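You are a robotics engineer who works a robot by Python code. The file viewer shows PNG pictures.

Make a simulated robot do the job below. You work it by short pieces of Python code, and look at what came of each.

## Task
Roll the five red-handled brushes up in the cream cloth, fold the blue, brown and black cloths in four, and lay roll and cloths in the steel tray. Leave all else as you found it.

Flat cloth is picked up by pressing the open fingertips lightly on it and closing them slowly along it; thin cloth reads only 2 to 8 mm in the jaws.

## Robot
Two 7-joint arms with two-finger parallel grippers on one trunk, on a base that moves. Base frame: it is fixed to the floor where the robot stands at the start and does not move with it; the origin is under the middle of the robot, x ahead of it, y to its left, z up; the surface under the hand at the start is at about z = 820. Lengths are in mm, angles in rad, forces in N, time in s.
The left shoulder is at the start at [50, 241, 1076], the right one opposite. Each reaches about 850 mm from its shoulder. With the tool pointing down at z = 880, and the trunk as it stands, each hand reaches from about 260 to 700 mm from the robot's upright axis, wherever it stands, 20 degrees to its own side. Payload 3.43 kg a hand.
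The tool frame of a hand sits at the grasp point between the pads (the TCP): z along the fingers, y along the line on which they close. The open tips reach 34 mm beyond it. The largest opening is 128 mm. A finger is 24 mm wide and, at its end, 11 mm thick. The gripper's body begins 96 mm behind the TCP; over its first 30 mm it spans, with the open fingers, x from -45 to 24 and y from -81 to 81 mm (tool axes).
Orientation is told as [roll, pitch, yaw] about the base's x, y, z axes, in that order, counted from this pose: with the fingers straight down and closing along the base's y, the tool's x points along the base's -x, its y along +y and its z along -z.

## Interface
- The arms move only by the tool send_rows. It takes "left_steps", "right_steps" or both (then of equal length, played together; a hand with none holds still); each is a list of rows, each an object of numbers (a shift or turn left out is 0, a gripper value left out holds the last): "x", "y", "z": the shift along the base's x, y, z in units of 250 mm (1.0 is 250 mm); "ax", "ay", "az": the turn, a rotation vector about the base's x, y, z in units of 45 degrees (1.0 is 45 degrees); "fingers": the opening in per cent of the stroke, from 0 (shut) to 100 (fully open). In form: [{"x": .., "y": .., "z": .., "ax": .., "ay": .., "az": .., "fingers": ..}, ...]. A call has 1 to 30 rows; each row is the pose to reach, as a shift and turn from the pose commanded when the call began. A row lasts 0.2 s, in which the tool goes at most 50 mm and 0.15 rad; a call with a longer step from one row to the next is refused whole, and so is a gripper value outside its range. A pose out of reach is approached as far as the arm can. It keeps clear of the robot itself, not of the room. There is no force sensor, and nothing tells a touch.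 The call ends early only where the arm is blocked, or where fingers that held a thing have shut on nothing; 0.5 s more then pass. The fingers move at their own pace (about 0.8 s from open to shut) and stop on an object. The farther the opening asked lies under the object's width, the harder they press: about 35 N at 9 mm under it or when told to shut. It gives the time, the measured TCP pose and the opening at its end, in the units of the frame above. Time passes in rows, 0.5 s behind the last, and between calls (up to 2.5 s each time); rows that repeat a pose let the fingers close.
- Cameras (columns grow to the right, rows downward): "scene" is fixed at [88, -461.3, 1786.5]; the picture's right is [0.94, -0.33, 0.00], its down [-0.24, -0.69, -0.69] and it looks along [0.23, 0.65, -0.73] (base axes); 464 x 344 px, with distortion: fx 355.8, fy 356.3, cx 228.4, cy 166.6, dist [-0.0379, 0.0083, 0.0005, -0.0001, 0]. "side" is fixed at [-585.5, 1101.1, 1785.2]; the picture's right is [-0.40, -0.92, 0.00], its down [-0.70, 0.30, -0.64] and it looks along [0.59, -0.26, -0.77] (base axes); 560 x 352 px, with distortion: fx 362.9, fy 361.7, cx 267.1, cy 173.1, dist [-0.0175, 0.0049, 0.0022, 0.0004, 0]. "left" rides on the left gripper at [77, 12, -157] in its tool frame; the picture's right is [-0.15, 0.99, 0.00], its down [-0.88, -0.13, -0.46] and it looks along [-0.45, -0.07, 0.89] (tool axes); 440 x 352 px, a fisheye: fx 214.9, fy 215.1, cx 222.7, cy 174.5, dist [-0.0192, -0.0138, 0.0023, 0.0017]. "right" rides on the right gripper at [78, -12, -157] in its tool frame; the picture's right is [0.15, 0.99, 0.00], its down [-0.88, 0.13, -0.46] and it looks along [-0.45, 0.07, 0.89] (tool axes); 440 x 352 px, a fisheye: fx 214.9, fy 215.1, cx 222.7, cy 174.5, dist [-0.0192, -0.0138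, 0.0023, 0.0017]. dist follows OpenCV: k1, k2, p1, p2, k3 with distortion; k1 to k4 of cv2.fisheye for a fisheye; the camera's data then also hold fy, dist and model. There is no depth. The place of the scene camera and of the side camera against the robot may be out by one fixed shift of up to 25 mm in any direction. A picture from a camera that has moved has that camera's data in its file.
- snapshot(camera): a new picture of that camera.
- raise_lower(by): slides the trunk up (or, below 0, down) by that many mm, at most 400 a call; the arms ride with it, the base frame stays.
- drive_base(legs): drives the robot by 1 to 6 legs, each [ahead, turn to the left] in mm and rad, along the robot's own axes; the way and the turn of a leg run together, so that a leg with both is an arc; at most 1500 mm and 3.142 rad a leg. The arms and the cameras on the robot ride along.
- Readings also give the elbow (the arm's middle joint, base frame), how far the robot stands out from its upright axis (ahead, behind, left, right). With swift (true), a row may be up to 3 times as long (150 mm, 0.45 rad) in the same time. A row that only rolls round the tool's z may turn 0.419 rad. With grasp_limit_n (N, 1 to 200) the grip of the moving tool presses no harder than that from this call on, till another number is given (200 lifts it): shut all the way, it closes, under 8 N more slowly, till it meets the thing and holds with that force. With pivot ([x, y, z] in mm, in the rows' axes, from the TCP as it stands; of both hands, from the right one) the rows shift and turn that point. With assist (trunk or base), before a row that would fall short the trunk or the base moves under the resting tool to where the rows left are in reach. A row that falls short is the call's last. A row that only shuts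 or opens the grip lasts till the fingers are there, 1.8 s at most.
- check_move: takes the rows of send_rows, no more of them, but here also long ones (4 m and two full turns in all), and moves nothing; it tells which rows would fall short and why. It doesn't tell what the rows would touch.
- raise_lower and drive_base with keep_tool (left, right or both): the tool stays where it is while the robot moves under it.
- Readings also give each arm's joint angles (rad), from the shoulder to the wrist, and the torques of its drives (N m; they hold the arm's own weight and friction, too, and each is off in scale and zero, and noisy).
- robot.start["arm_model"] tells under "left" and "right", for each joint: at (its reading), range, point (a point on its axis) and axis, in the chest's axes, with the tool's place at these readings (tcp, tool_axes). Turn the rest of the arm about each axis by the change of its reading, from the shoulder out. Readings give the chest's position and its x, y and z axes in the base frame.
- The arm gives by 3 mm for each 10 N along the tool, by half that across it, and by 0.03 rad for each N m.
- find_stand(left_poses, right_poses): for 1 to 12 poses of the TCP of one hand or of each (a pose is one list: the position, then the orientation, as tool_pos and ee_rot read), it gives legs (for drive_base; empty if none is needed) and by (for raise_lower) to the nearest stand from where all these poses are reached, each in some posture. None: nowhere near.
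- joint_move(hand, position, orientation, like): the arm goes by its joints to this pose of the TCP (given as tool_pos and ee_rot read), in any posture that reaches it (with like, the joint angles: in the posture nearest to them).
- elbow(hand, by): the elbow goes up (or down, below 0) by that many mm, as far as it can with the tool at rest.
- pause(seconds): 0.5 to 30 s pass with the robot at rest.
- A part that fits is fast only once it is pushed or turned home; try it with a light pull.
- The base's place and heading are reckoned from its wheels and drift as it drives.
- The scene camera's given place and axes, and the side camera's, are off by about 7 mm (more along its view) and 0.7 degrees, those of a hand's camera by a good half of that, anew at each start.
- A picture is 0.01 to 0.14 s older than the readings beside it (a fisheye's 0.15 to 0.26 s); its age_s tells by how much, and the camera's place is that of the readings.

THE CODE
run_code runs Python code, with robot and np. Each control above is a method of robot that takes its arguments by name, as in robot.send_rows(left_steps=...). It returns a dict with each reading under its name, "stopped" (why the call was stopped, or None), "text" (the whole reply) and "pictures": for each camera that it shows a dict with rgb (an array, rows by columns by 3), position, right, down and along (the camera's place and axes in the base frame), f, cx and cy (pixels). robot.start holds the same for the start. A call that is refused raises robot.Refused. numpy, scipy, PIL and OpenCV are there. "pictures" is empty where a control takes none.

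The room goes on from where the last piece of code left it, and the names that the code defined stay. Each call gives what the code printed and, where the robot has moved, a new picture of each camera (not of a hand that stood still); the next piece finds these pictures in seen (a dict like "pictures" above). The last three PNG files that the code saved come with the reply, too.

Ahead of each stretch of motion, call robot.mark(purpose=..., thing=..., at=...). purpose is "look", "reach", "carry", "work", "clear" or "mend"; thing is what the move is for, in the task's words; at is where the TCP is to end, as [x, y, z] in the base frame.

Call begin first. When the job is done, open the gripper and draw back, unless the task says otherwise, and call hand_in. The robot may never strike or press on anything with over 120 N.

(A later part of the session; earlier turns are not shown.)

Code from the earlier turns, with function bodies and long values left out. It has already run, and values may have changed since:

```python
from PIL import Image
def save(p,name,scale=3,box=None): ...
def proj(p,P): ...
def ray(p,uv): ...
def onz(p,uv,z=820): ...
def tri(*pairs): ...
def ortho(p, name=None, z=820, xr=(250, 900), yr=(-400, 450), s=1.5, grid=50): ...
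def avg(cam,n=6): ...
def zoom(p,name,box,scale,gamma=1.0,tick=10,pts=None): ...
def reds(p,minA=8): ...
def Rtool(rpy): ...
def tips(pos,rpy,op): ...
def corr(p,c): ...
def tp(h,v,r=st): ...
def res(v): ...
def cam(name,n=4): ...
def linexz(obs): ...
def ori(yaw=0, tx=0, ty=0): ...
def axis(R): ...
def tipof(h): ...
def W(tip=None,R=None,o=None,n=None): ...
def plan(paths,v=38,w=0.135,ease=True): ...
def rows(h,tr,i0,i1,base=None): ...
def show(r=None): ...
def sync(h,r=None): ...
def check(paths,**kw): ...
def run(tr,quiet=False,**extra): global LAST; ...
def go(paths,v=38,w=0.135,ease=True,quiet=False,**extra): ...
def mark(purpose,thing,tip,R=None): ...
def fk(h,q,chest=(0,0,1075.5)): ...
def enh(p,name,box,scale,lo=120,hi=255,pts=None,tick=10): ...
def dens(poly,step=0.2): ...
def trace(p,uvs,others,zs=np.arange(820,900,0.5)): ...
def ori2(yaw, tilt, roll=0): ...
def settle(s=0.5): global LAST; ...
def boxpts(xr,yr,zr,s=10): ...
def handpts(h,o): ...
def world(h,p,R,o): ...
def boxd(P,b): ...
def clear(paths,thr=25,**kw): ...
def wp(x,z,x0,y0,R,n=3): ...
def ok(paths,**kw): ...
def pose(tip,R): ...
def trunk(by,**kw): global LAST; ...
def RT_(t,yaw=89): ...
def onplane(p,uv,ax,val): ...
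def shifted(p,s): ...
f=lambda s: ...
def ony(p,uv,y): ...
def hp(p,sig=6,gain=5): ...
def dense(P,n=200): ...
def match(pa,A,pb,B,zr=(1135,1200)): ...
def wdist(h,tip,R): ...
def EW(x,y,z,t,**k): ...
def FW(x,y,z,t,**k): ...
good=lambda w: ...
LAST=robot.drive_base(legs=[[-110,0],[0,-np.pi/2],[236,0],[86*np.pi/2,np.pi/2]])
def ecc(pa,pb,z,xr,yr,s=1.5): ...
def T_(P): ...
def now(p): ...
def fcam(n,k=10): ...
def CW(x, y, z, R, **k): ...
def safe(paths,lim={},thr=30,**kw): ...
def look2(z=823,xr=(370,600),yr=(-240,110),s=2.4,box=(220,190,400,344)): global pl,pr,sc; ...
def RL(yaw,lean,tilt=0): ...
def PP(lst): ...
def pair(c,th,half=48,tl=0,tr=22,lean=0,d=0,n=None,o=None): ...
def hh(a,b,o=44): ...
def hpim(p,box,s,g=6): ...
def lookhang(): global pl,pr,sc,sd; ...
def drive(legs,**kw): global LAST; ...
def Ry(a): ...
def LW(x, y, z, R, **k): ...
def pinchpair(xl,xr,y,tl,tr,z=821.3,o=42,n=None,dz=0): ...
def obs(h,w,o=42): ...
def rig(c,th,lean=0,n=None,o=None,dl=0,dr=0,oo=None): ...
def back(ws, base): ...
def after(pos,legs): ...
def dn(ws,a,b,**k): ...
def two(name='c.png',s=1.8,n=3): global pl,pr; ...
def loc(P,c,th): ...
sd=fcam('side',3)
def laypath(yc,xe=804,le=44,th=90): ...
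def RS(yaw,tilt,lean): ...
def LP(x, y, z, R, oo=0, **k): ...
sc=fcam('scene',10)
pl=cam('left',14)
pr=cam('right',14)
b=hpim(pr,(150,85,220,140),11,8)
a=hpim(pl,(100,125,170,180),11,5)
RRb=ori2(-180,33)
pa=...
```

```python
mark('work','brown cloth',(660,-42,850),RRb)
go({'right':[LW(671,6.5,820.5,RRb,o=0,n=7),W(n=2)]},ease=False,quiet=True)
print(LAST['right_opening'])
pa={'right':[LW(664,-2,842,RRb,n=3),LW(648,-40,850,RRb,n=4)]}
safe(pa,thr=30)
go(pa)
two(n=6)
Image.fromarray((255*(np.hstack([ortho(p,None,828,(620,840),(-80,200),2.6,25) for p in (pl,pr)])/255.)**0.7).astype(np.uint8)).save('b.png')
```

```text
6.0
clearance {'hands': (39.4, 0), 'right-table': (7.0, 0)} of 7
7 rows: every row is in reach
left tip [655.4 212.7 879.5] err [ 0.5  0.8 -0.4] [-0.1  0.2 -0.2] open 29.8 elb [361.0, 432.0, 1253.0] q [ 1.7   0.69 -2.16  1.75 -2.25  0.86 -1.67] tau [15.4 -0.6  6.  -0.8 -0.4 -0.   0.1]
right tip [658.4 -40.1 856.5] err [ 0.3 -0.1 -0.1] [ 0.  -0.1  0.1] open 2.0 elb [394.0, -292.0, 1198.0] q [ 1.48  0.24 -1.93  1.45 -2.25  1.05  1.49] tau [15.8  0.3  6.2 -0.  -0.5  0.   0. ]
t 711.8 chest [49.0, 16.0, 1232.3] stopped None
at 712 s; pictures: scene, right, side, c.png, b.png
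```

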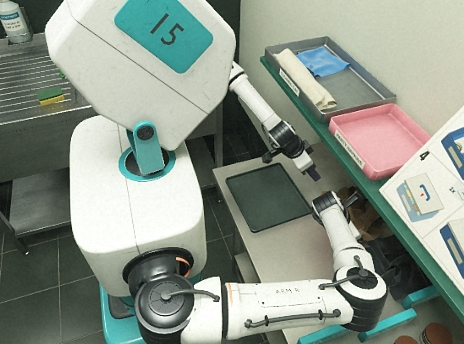

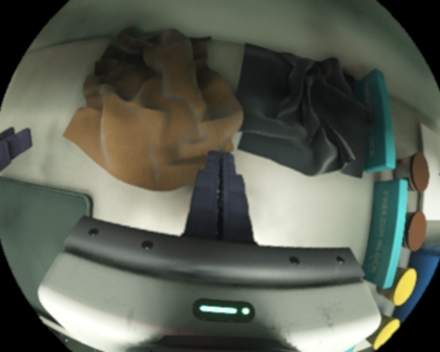

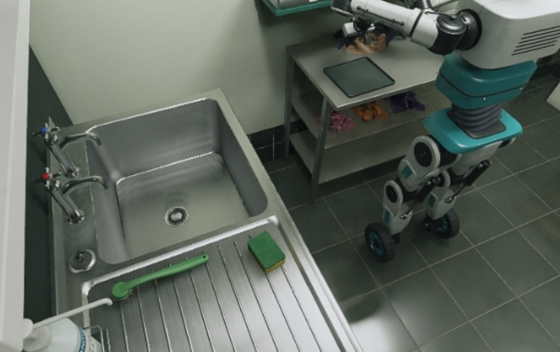

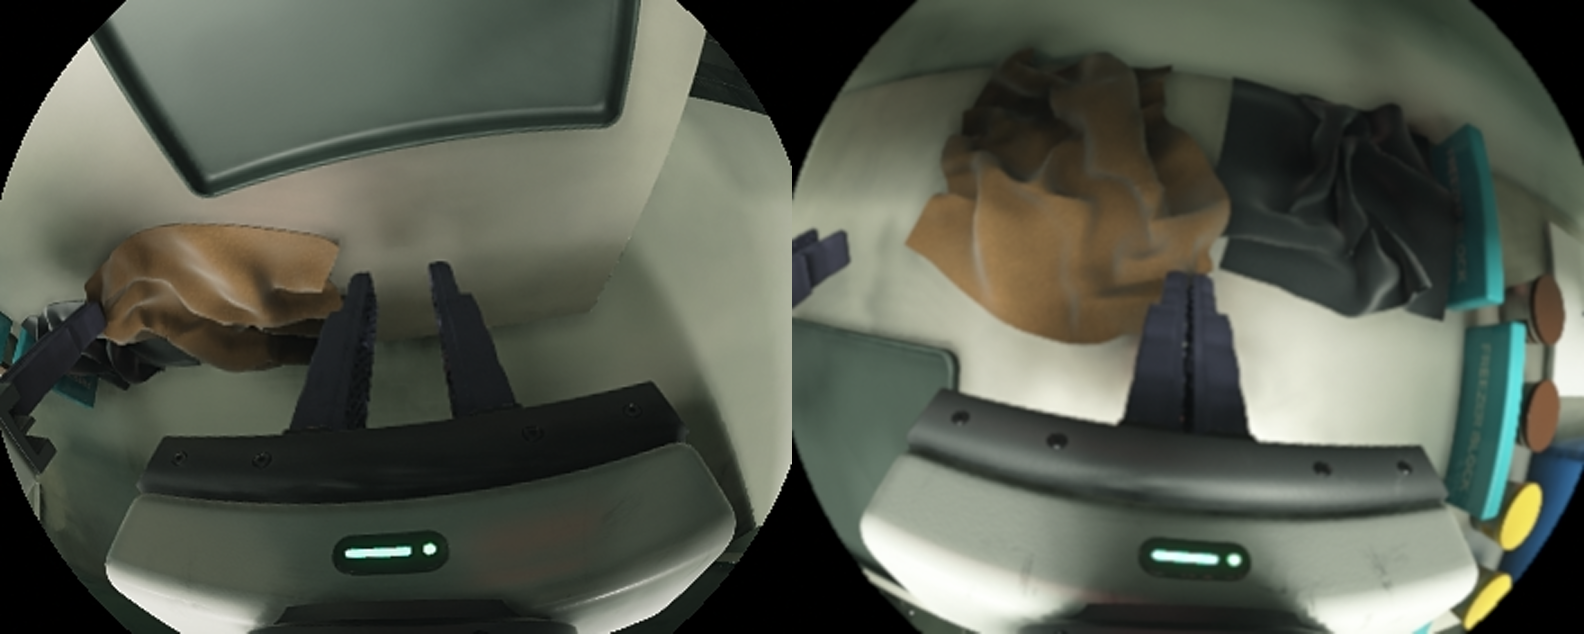

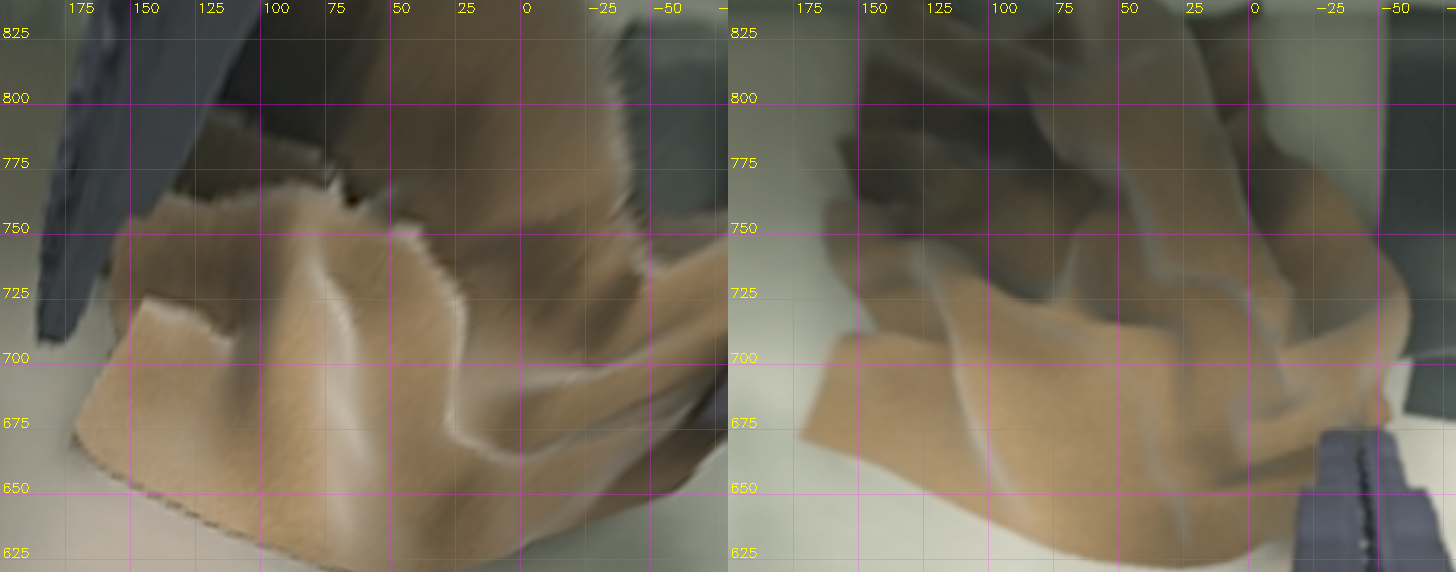

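```python
print(tri((pl,(188,135.5)),(pr,(63.5,135.5))))
RLb=ori2(12,-32)
pa={'left':[LW(668,170,862,RLb,o=31),LW(676,158.5,843,RLb,n=2),LW(677,158,820.4,RLb,n=4)]}
safe(pa,thr=40)
mark('reach','brown cloth',pa['left'][-1]['tip'],RLb)
go(pa)
two(n=4)
Image.fromarray(hpim(pl,(150,100,290,200),5.5,6)).save('b.png')
```

```text
(array([672.3, 172. , 827.1]), [1.4, 1.4])
clearance {'hands': (10.3, 7), 'left-shelf': (10.3, 1), 'left-pink': (33.3, 1), 'left-tf': (39.1, 1), 'left-tr': (39.1, 1), 'left-floor': (34.6, 1), 'left-table': (0.4, 7)} of 8
8 rows: every row is in reach
left tip [687.3 160.6 827.9] err [0.4 0.4 1.1] [ 0.1 -0.   0. ] open 29.8 elb [403.0, 345.0, 1210.0] q [ 1.53  0.38 -2.1   1.4  -2.18  0.96 -1.51] tau [15.1 -0.7  4.9 -1.  -0.3 -0.1  0.1]
right tip [658.1 -39.9 856.4] err [ 0.1  0.  -0.2] [ 0.  -0.   0.2] open 2.0 elb [394.0, -292.0, 1198.0] q [ 1.48  0.24 -1.93  1.45 -2.25  1.05  1.49] tau [15.9  0.   6.2 -0.4 -0.4 -0.   0. ]
t 713.7 chest [48.8, 16.0, 1232.3] stopped None
at 714 s; pictures: scene, left, side, c.png, b.png
```

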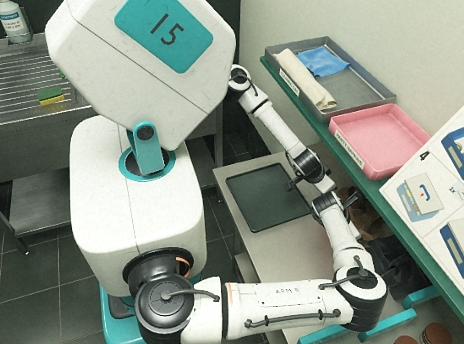

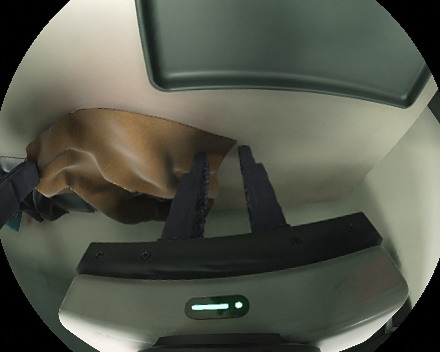

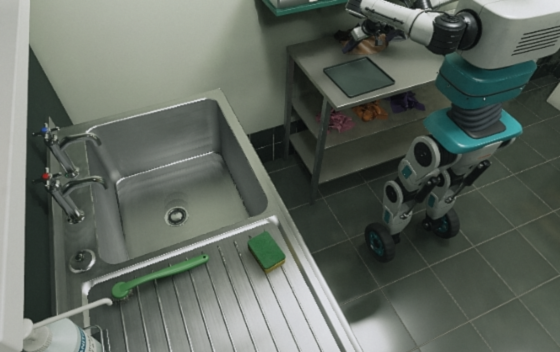

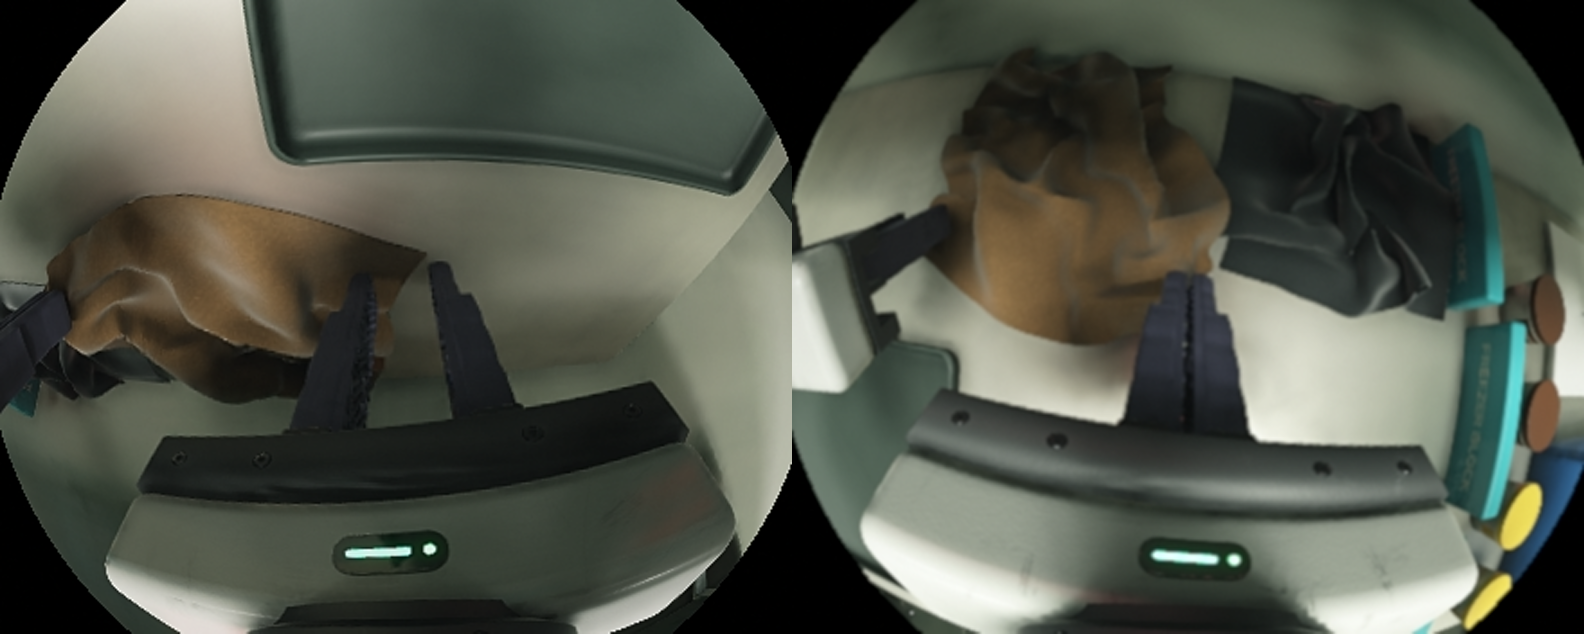

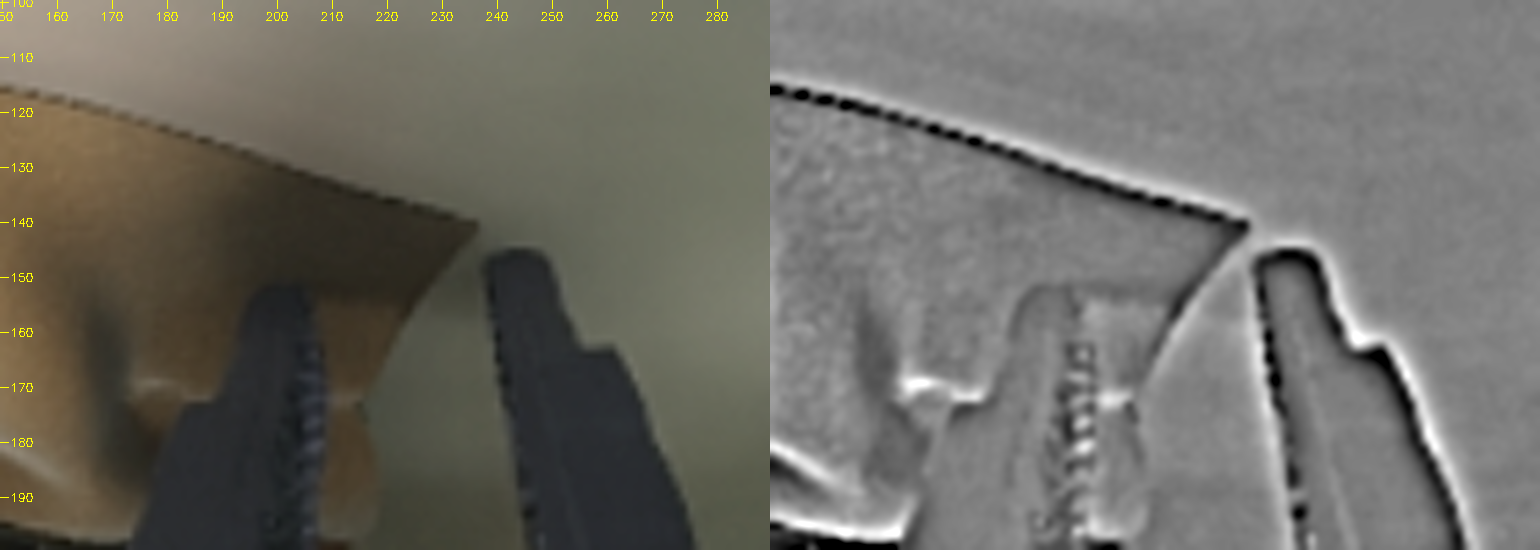

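```python
pa={'left':[LW(673,157.6,826,RLb,n=1),LW(668.5,156.8,825,RLb,n=1),LW(668.5,156.8,820.0,RLb,n=2),W(o=0,n=8),W(n=2),LW(664,160,846,RLb,n=3)]}
safe(pa,lim={'hands':7},thr=30)
mark('work','brown cloth',pa['left'][-1]['tip'],RLb)
go(pa,ease=False)
two(n=4)
```

```text
clearance {'hands': (8.4, 1), 'left-shelf': (22.8, 16), 'left-table': (0.0, 3)} of 17
17 rows: every row is in reach
left tip [673.9 162.6 852.3] err [-0.   0.6  0. ] [-0.3  0.1 -0.2] open 1.7 elb [399.0, 360.0, 1227.0] q [ 1.58  0.43 -2.09  1.52 -2.17  1.01 -1.49] tau [16.8  0.2  5.7 -1.  -0.5  0.1  0.1]
right tip [658.2 -39.8 856.4] err [ 0.2  0.1 -0.2] [ 0.  -0.   0.2] open 2.0 elb [394.0, -292.0, 1198.0] q [ 1.48  0.24 -1.93  1.45 -2.25  1.05  1.49] tau [16.   0.   6.4 -0.3 -0.4  0.   0. ]
t 719.4 chest [48.9, 16.0, 1232.3] stopped None
at 720 s; pictures: scene, left, side, c.png
```

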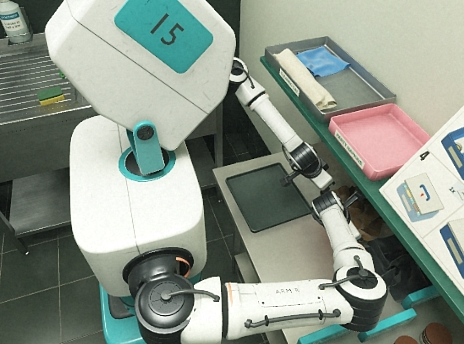

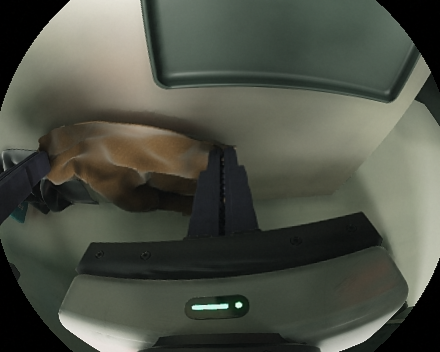

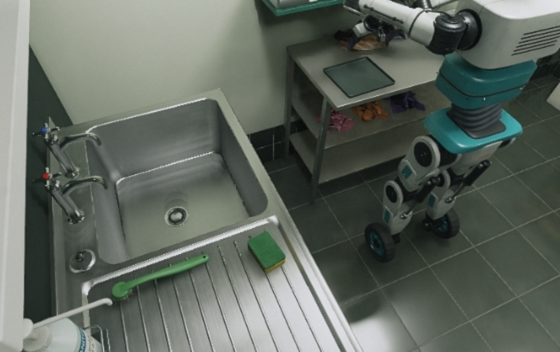

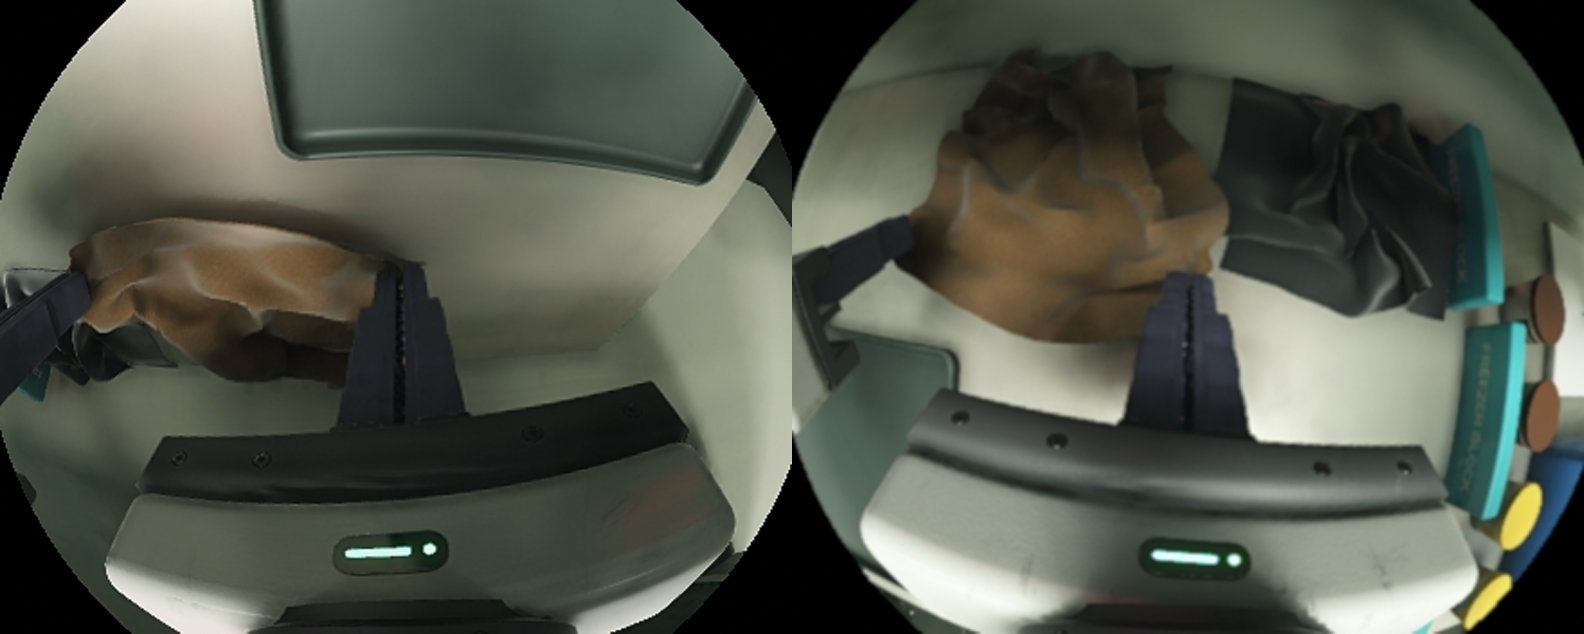

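```python
def hold(x,yc,z,tl,sp,n=None,o=None,yl=0,yr=0):
    # tl>0: wrists toward the wall
    return W((x,yc+sp/2,z),ori2(yl,tl),o=o,n=n),W((x,yc-sp/2,z),ori2(-180+yr,-tl),o=o,n=n)
pa=[hold(610,60,895,-30,212,n=4,yl=6),hold(520,30,990,-18,216),hold(470,-30,1090,-5,218),hold(455,-55,1135,0,218,n=4)]
safe(PP(pa),thr=40)
mark('work','brown cloth',pa[-1][0]['tip'],pa[-1][0]['R'])
go(PP(pa));settle(1.5)
two(n=3)
sc=fcam('scene',3);sd=fcam('side',3)
a=zoom(sc,None,(200,100,400,344),3.2,0.8,20);b=zoom(sd,None,(330,0,530,244),3.2,0.7,20)
Image.fromarray(np.hstack([a,b])).save('a.png')
```

```text
clearance {'hands': (16.3, 0), 'left-shelf': (26.2, 0), 'left-dtray': (39.3, 2), 'left-table': (33.2, 0), 'right-shelf': (0.0, 4), 'right-pink': (20.5, 4), 'right-card': (22.8, 4), 'right-table': (36.5, 0)} of 18
Traceback (most recent call last):
  File "code251", line 5, in <module>
    safe(PP(pa),thr=40)
    ~~~~^^^^^^^^^^^^^^^
  File "code147", line 13, in safe
    assert v>=l,(k,v,i)
           ^^^^
AssertionError: ('right-shelf', 0.0, 4)
at 720 s; pictures: none, as the robot has not moved
```

```python
pa=[hold(595,55,878,-32,211,n=4,yl=6),hold(495,15,925,-26,215),hold(460,-35,1050,-10,217),hold(452,-55,1135,0,217,n=4)]
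safe(PP(pa),thr=40)
mark('work','brown cloth',pa[-1][0]['tip'],pa[-1][0]['R'])
go(PP(pa));settle(1.5)
two(n=3)
sc=fcam('scene',3);sd=fcam('side',3)
a=zoom(sc,None,(200,100,400,344),3.2,0.8,20);b=zoom(sd,None,(330,0,530,244),3.2,0.7,20)
Image.fromarray(np.hstack([a,b])).save('a.png')
```

```text
clearance {'hands': (15.7, 0), 'left-shelf': (32.1, 0), 'left-dtray': (25.0, 2), 'left-table': (30.3, 0), 'right-shelf': (26.2, 2), 'right-table': (33.5, 0)} of 17
17 rows: every row is in reach
left tip [ 450.7   52.3 1135.4] err [-1.4 -1.   0.4] [-0.4 -0.1 -0.2] open 1.7 elb [368.0, 342.0, 1374.0] q [ 2.07  0.37 -1.62  1.69 -1.09  1.64 -1.79] tau [14.2  1.7  5.4 -2.8 -0.   1.  -0. ]
right tip [ 450.9 -162.3 1135.5] err [-1.   1.   0.5] [0.4 0.1 0.3] open 2.2 elb [309.0, -420.0, 1340.0] q [ 2.02  0.71 -1.57  1.83 -1.16  1.76  1.12] tau [12.7 -0.5  5.3 -2.3 -0.3  0.9 -0. ]
t 723.4 chest [49.0, 15.8, 1232.3] stopped None
at 727 s; pictures: scene, right, left, side, c.png, a.png
```

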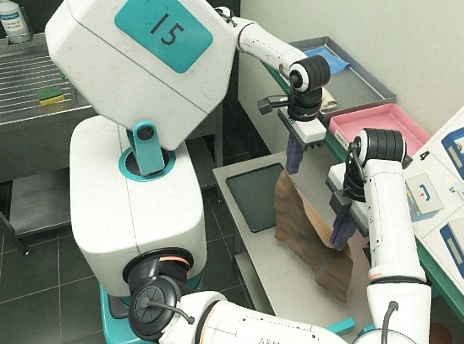

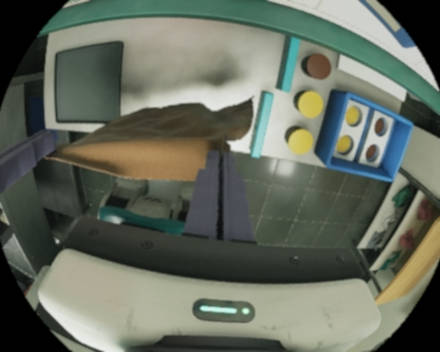

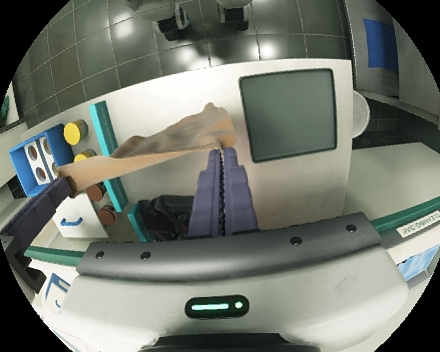

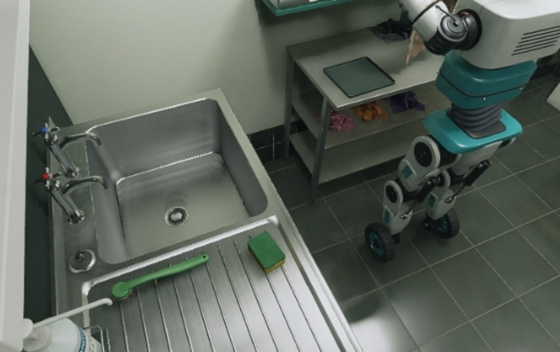

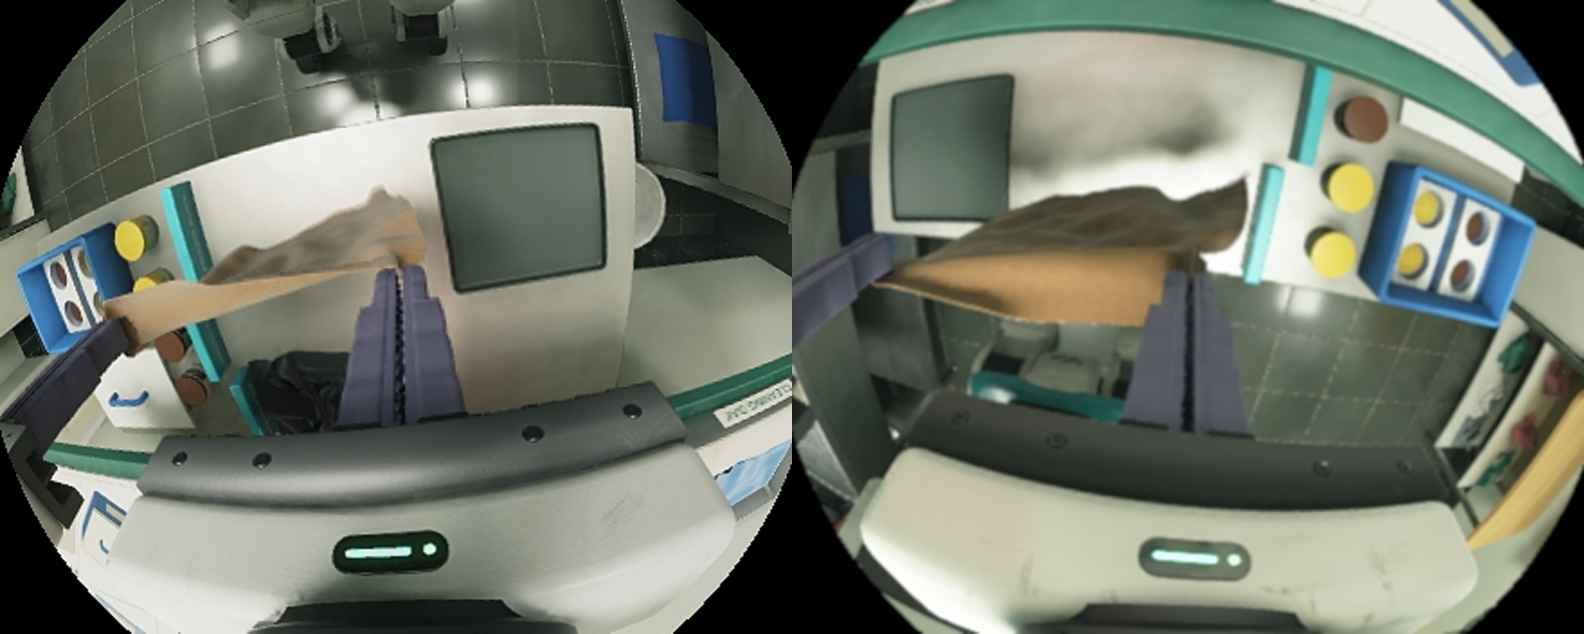

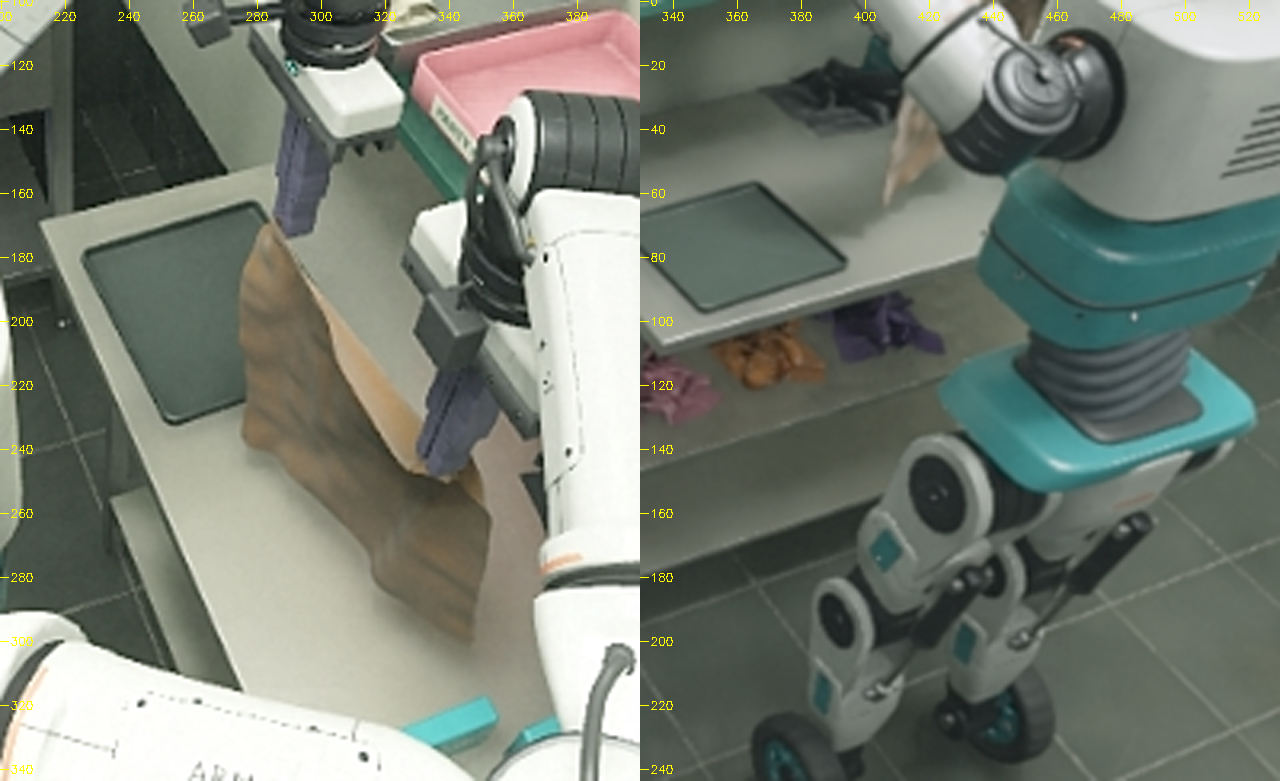

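```python
print('BL',tri((sc,(276,238)),(sd,(406.5,64)),(pl,(211,104))))
print('BR',tri((sc,(347,300)),(pr,(252.5,98))))
print('mid',tri((sc,(316,281)),(pl,(135,137))))
a=hpim(pl,(50,90,250,210),3.6,5);b=hpim(pr,(40,85,260,195),3.27,6)
w=min(a.shape[1],b.shape[1]);Image.fromarray(np.vstack([a[:,:w],b[:,:w]])).save('a.png')
sc=fcam('scene',10);Image.fromarray(hpim(sc,(265,155,365,310),6,6)).save('b.png')
```

```text
BL (array([431.5,  27.4, 875.2]), [1.1, 2.2, 1.9])
BR (array([ 501.4, -215.6,  933.4]), [3.8, 3.8])
mid (array([ 465.3, -141.7,  909.3]), [0.5, 0.5])
at 727 s; pictures: a.png, b.png
```

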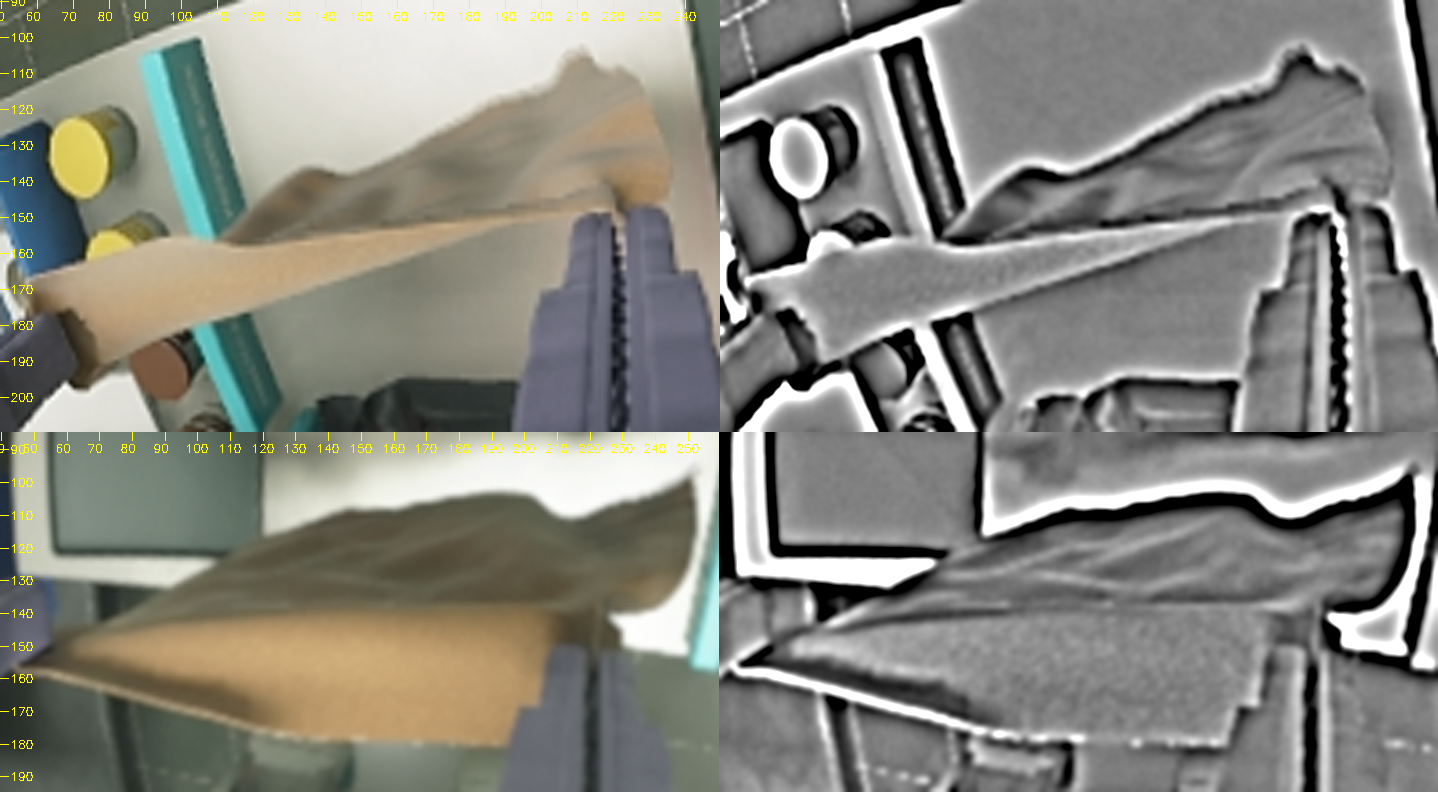

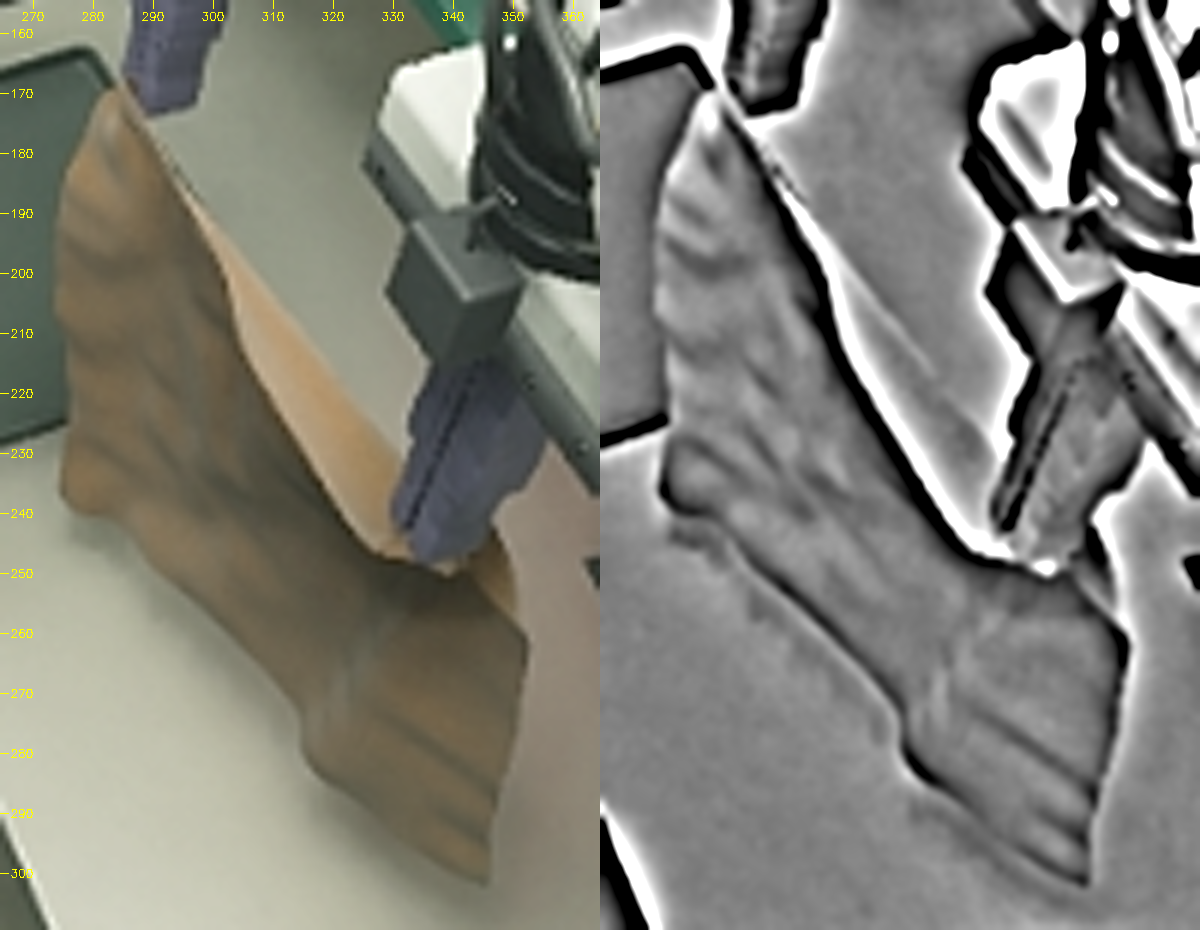

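```python
SP=214.0;YL=48
def hd(l,r,tl,tr=None,n=None,o=None,yl=None,sp=None):
    # l, r: (x,z) of the left and right tips; y from the fixed spacing
    yl=YL if yl is None else yl;sp=sp or SP;tr=tl if tr is None else tr
    dy=np.sqrt(sp**2-(l[0]-r[0])**2-(l[1]-r[1])**2)
    return W((l[0],yl,l[1]),ori2(0,tl),o=o,n=n),W((r[0],yl-dy,r[1]),ori2(-180,-tr),o=o,n=n)
dip=[hd((370,1135),(370,1110),16),hd((298,1090),(298,1048),28,n=4),hd((296,940),(296,898),28,n=7)]
drag=[hd((400,935),(384,896),18,n=5),hd((490,932),(460,902),0,n=5),hd((540,930),(516,896),-12,n=4)]
safe(PP(dip+drag),thr=45)
mark('work','brown cloth',drag[-1][0]['tip'],drag[-1][0]['R'])
go(PP(dip))
def fixed(name='a.png',n=3,bs=(200,120,400,344),bd=(330,0,530,224)):
    global sc,sd
    sc=fcam('scene',n);sd=fcam('side',n)
    Image.fromarray(np.hstack([zoom(sc,None,bs,3.4,0.75,20),zoom(sd,None,bd,3.4,0.7,20)])).save(name)
two(n=2);fixed(n=2)
```

```text
clearance {'hands': (41.8, 18), 'left-shelf': (36.8, 26), 'right-shelf': (18.1, 26), 'right-card': (43.0, 26)} of 28
28 rows: every row is in reach
left tip [295.4  47.3 940.8] err [-0.6 -0.4  0.8] [-0.5  0.   0.4] open 1.7 elb [404.0, 340.0, 1256.0] q [ 1.67  0.37 -1.85  1.93 -1.06  1.33 -1.69] tau [13.6  0.3  5.2  0.4  0.6  1.1  0. ]
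right tip [ 295.8 -160.5  899.5] err [-0.2  1.   1.5] [ 0.5  0.1 -0.2] open 2.2 elb [323.0, -434.0, 1221.0] q [ 1.55  0.76 -1.87  2.05 -1.26  1.45  1.19] tau [11.4  1.5  4.4  0.7 -0.1  1.1  0. ]
t 729.8 chest [49.0, 16.1, 1232.3] stopped None
at 731 s; pictures: scene, right, left, side, c.png, a.png
```

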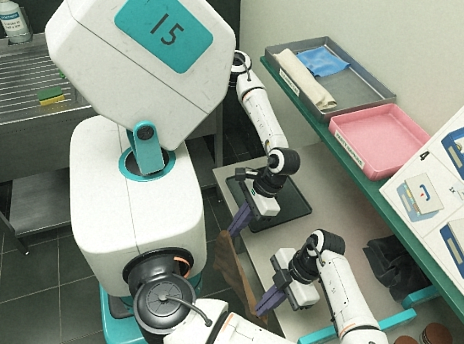

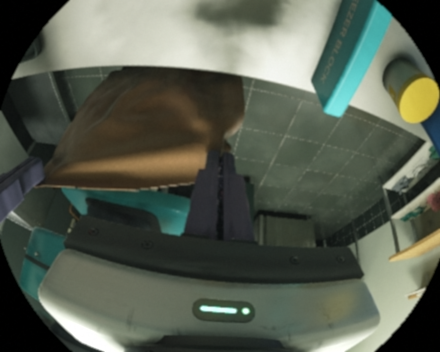

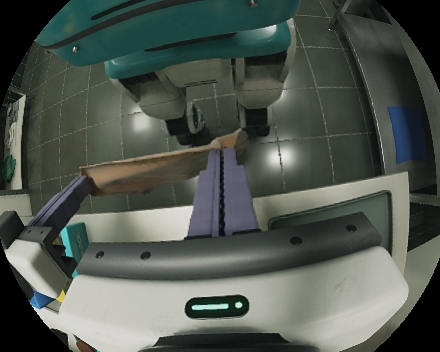

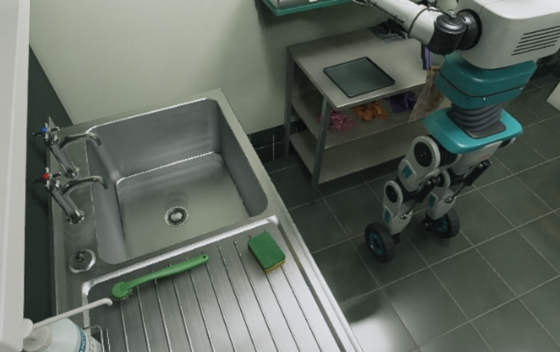

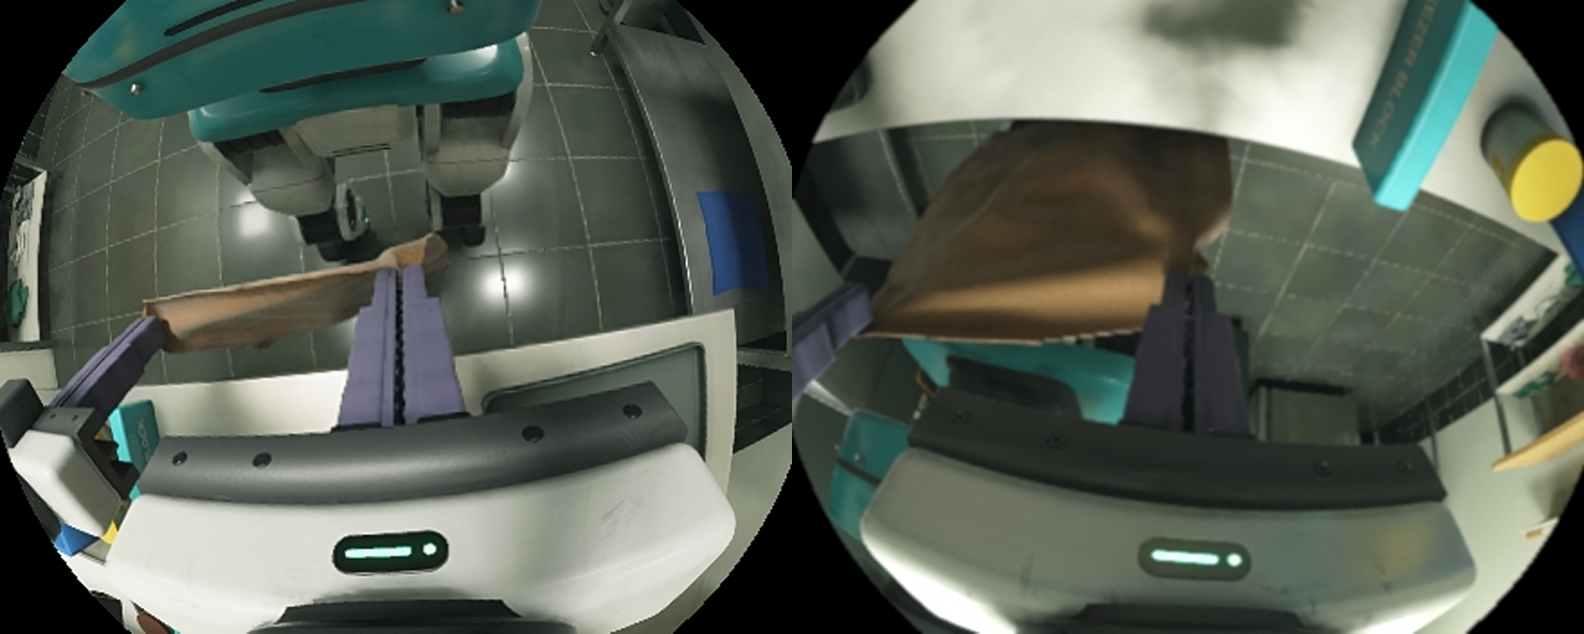

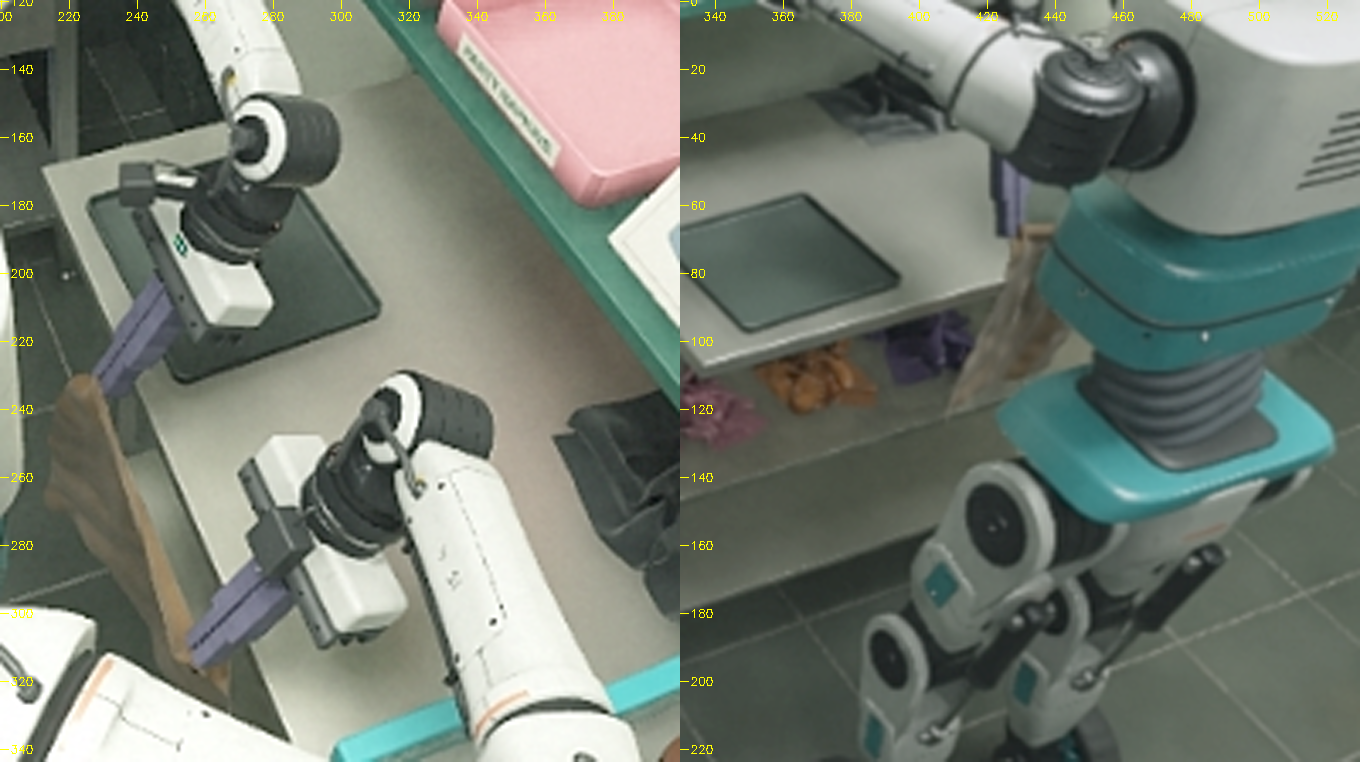

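```python
SP=213.0
drag=[hd((400,935),(384,896),18,n=5),hd((490,932),(460,902),0,n=5),hd((536,928),(512,895),-12,n=4)]
safe(PP(drag),thr=45)
go(PP(drag))
two(n=3);fixed(n=3)
Image.fromarray(np.hstack([ortho(p,None,822,(320,600),(-250,120),1.9,25) for p in (pl,sc)])).save('b.png')
```

```text
clearance {'hands': (40.8, 8), 'left-shelf': (40.4, 12), 'right-shelf': (21.5, 12)} of 14
14 rows: every row is in reach
left tip [536.5  48.  927.3] err [ 0.6  0.  -0.7] [-0.1  0.1  0.1] open 1.7 elb [404.0, 321.0, 1292.0] q [ 1.8   0.3  -1.97  1.71 -1.61  1.18 -1.69] tau [15.5  1.   5.7 -1.9 -0.2  0.6 -0. ]
right tip [ 512.2 -160.3  894.6] err [ 0.3  0.7 -0.4] [0.2 0.1 0.1] open 2.0 elb [332.0, -423.0, 1239.0] q [ 1.62  0.72 -1.87  1.94 -1.84  1.23  1.26] tau [12.9  0.4  5.6 -0.3 -0.2  0.6 -0. ]
t 734.1 chest [49.0, 16.0, 1232.2] stopped None
at 734 s; pictures: scene, right, left, side, c.png, a.png, b.png
```

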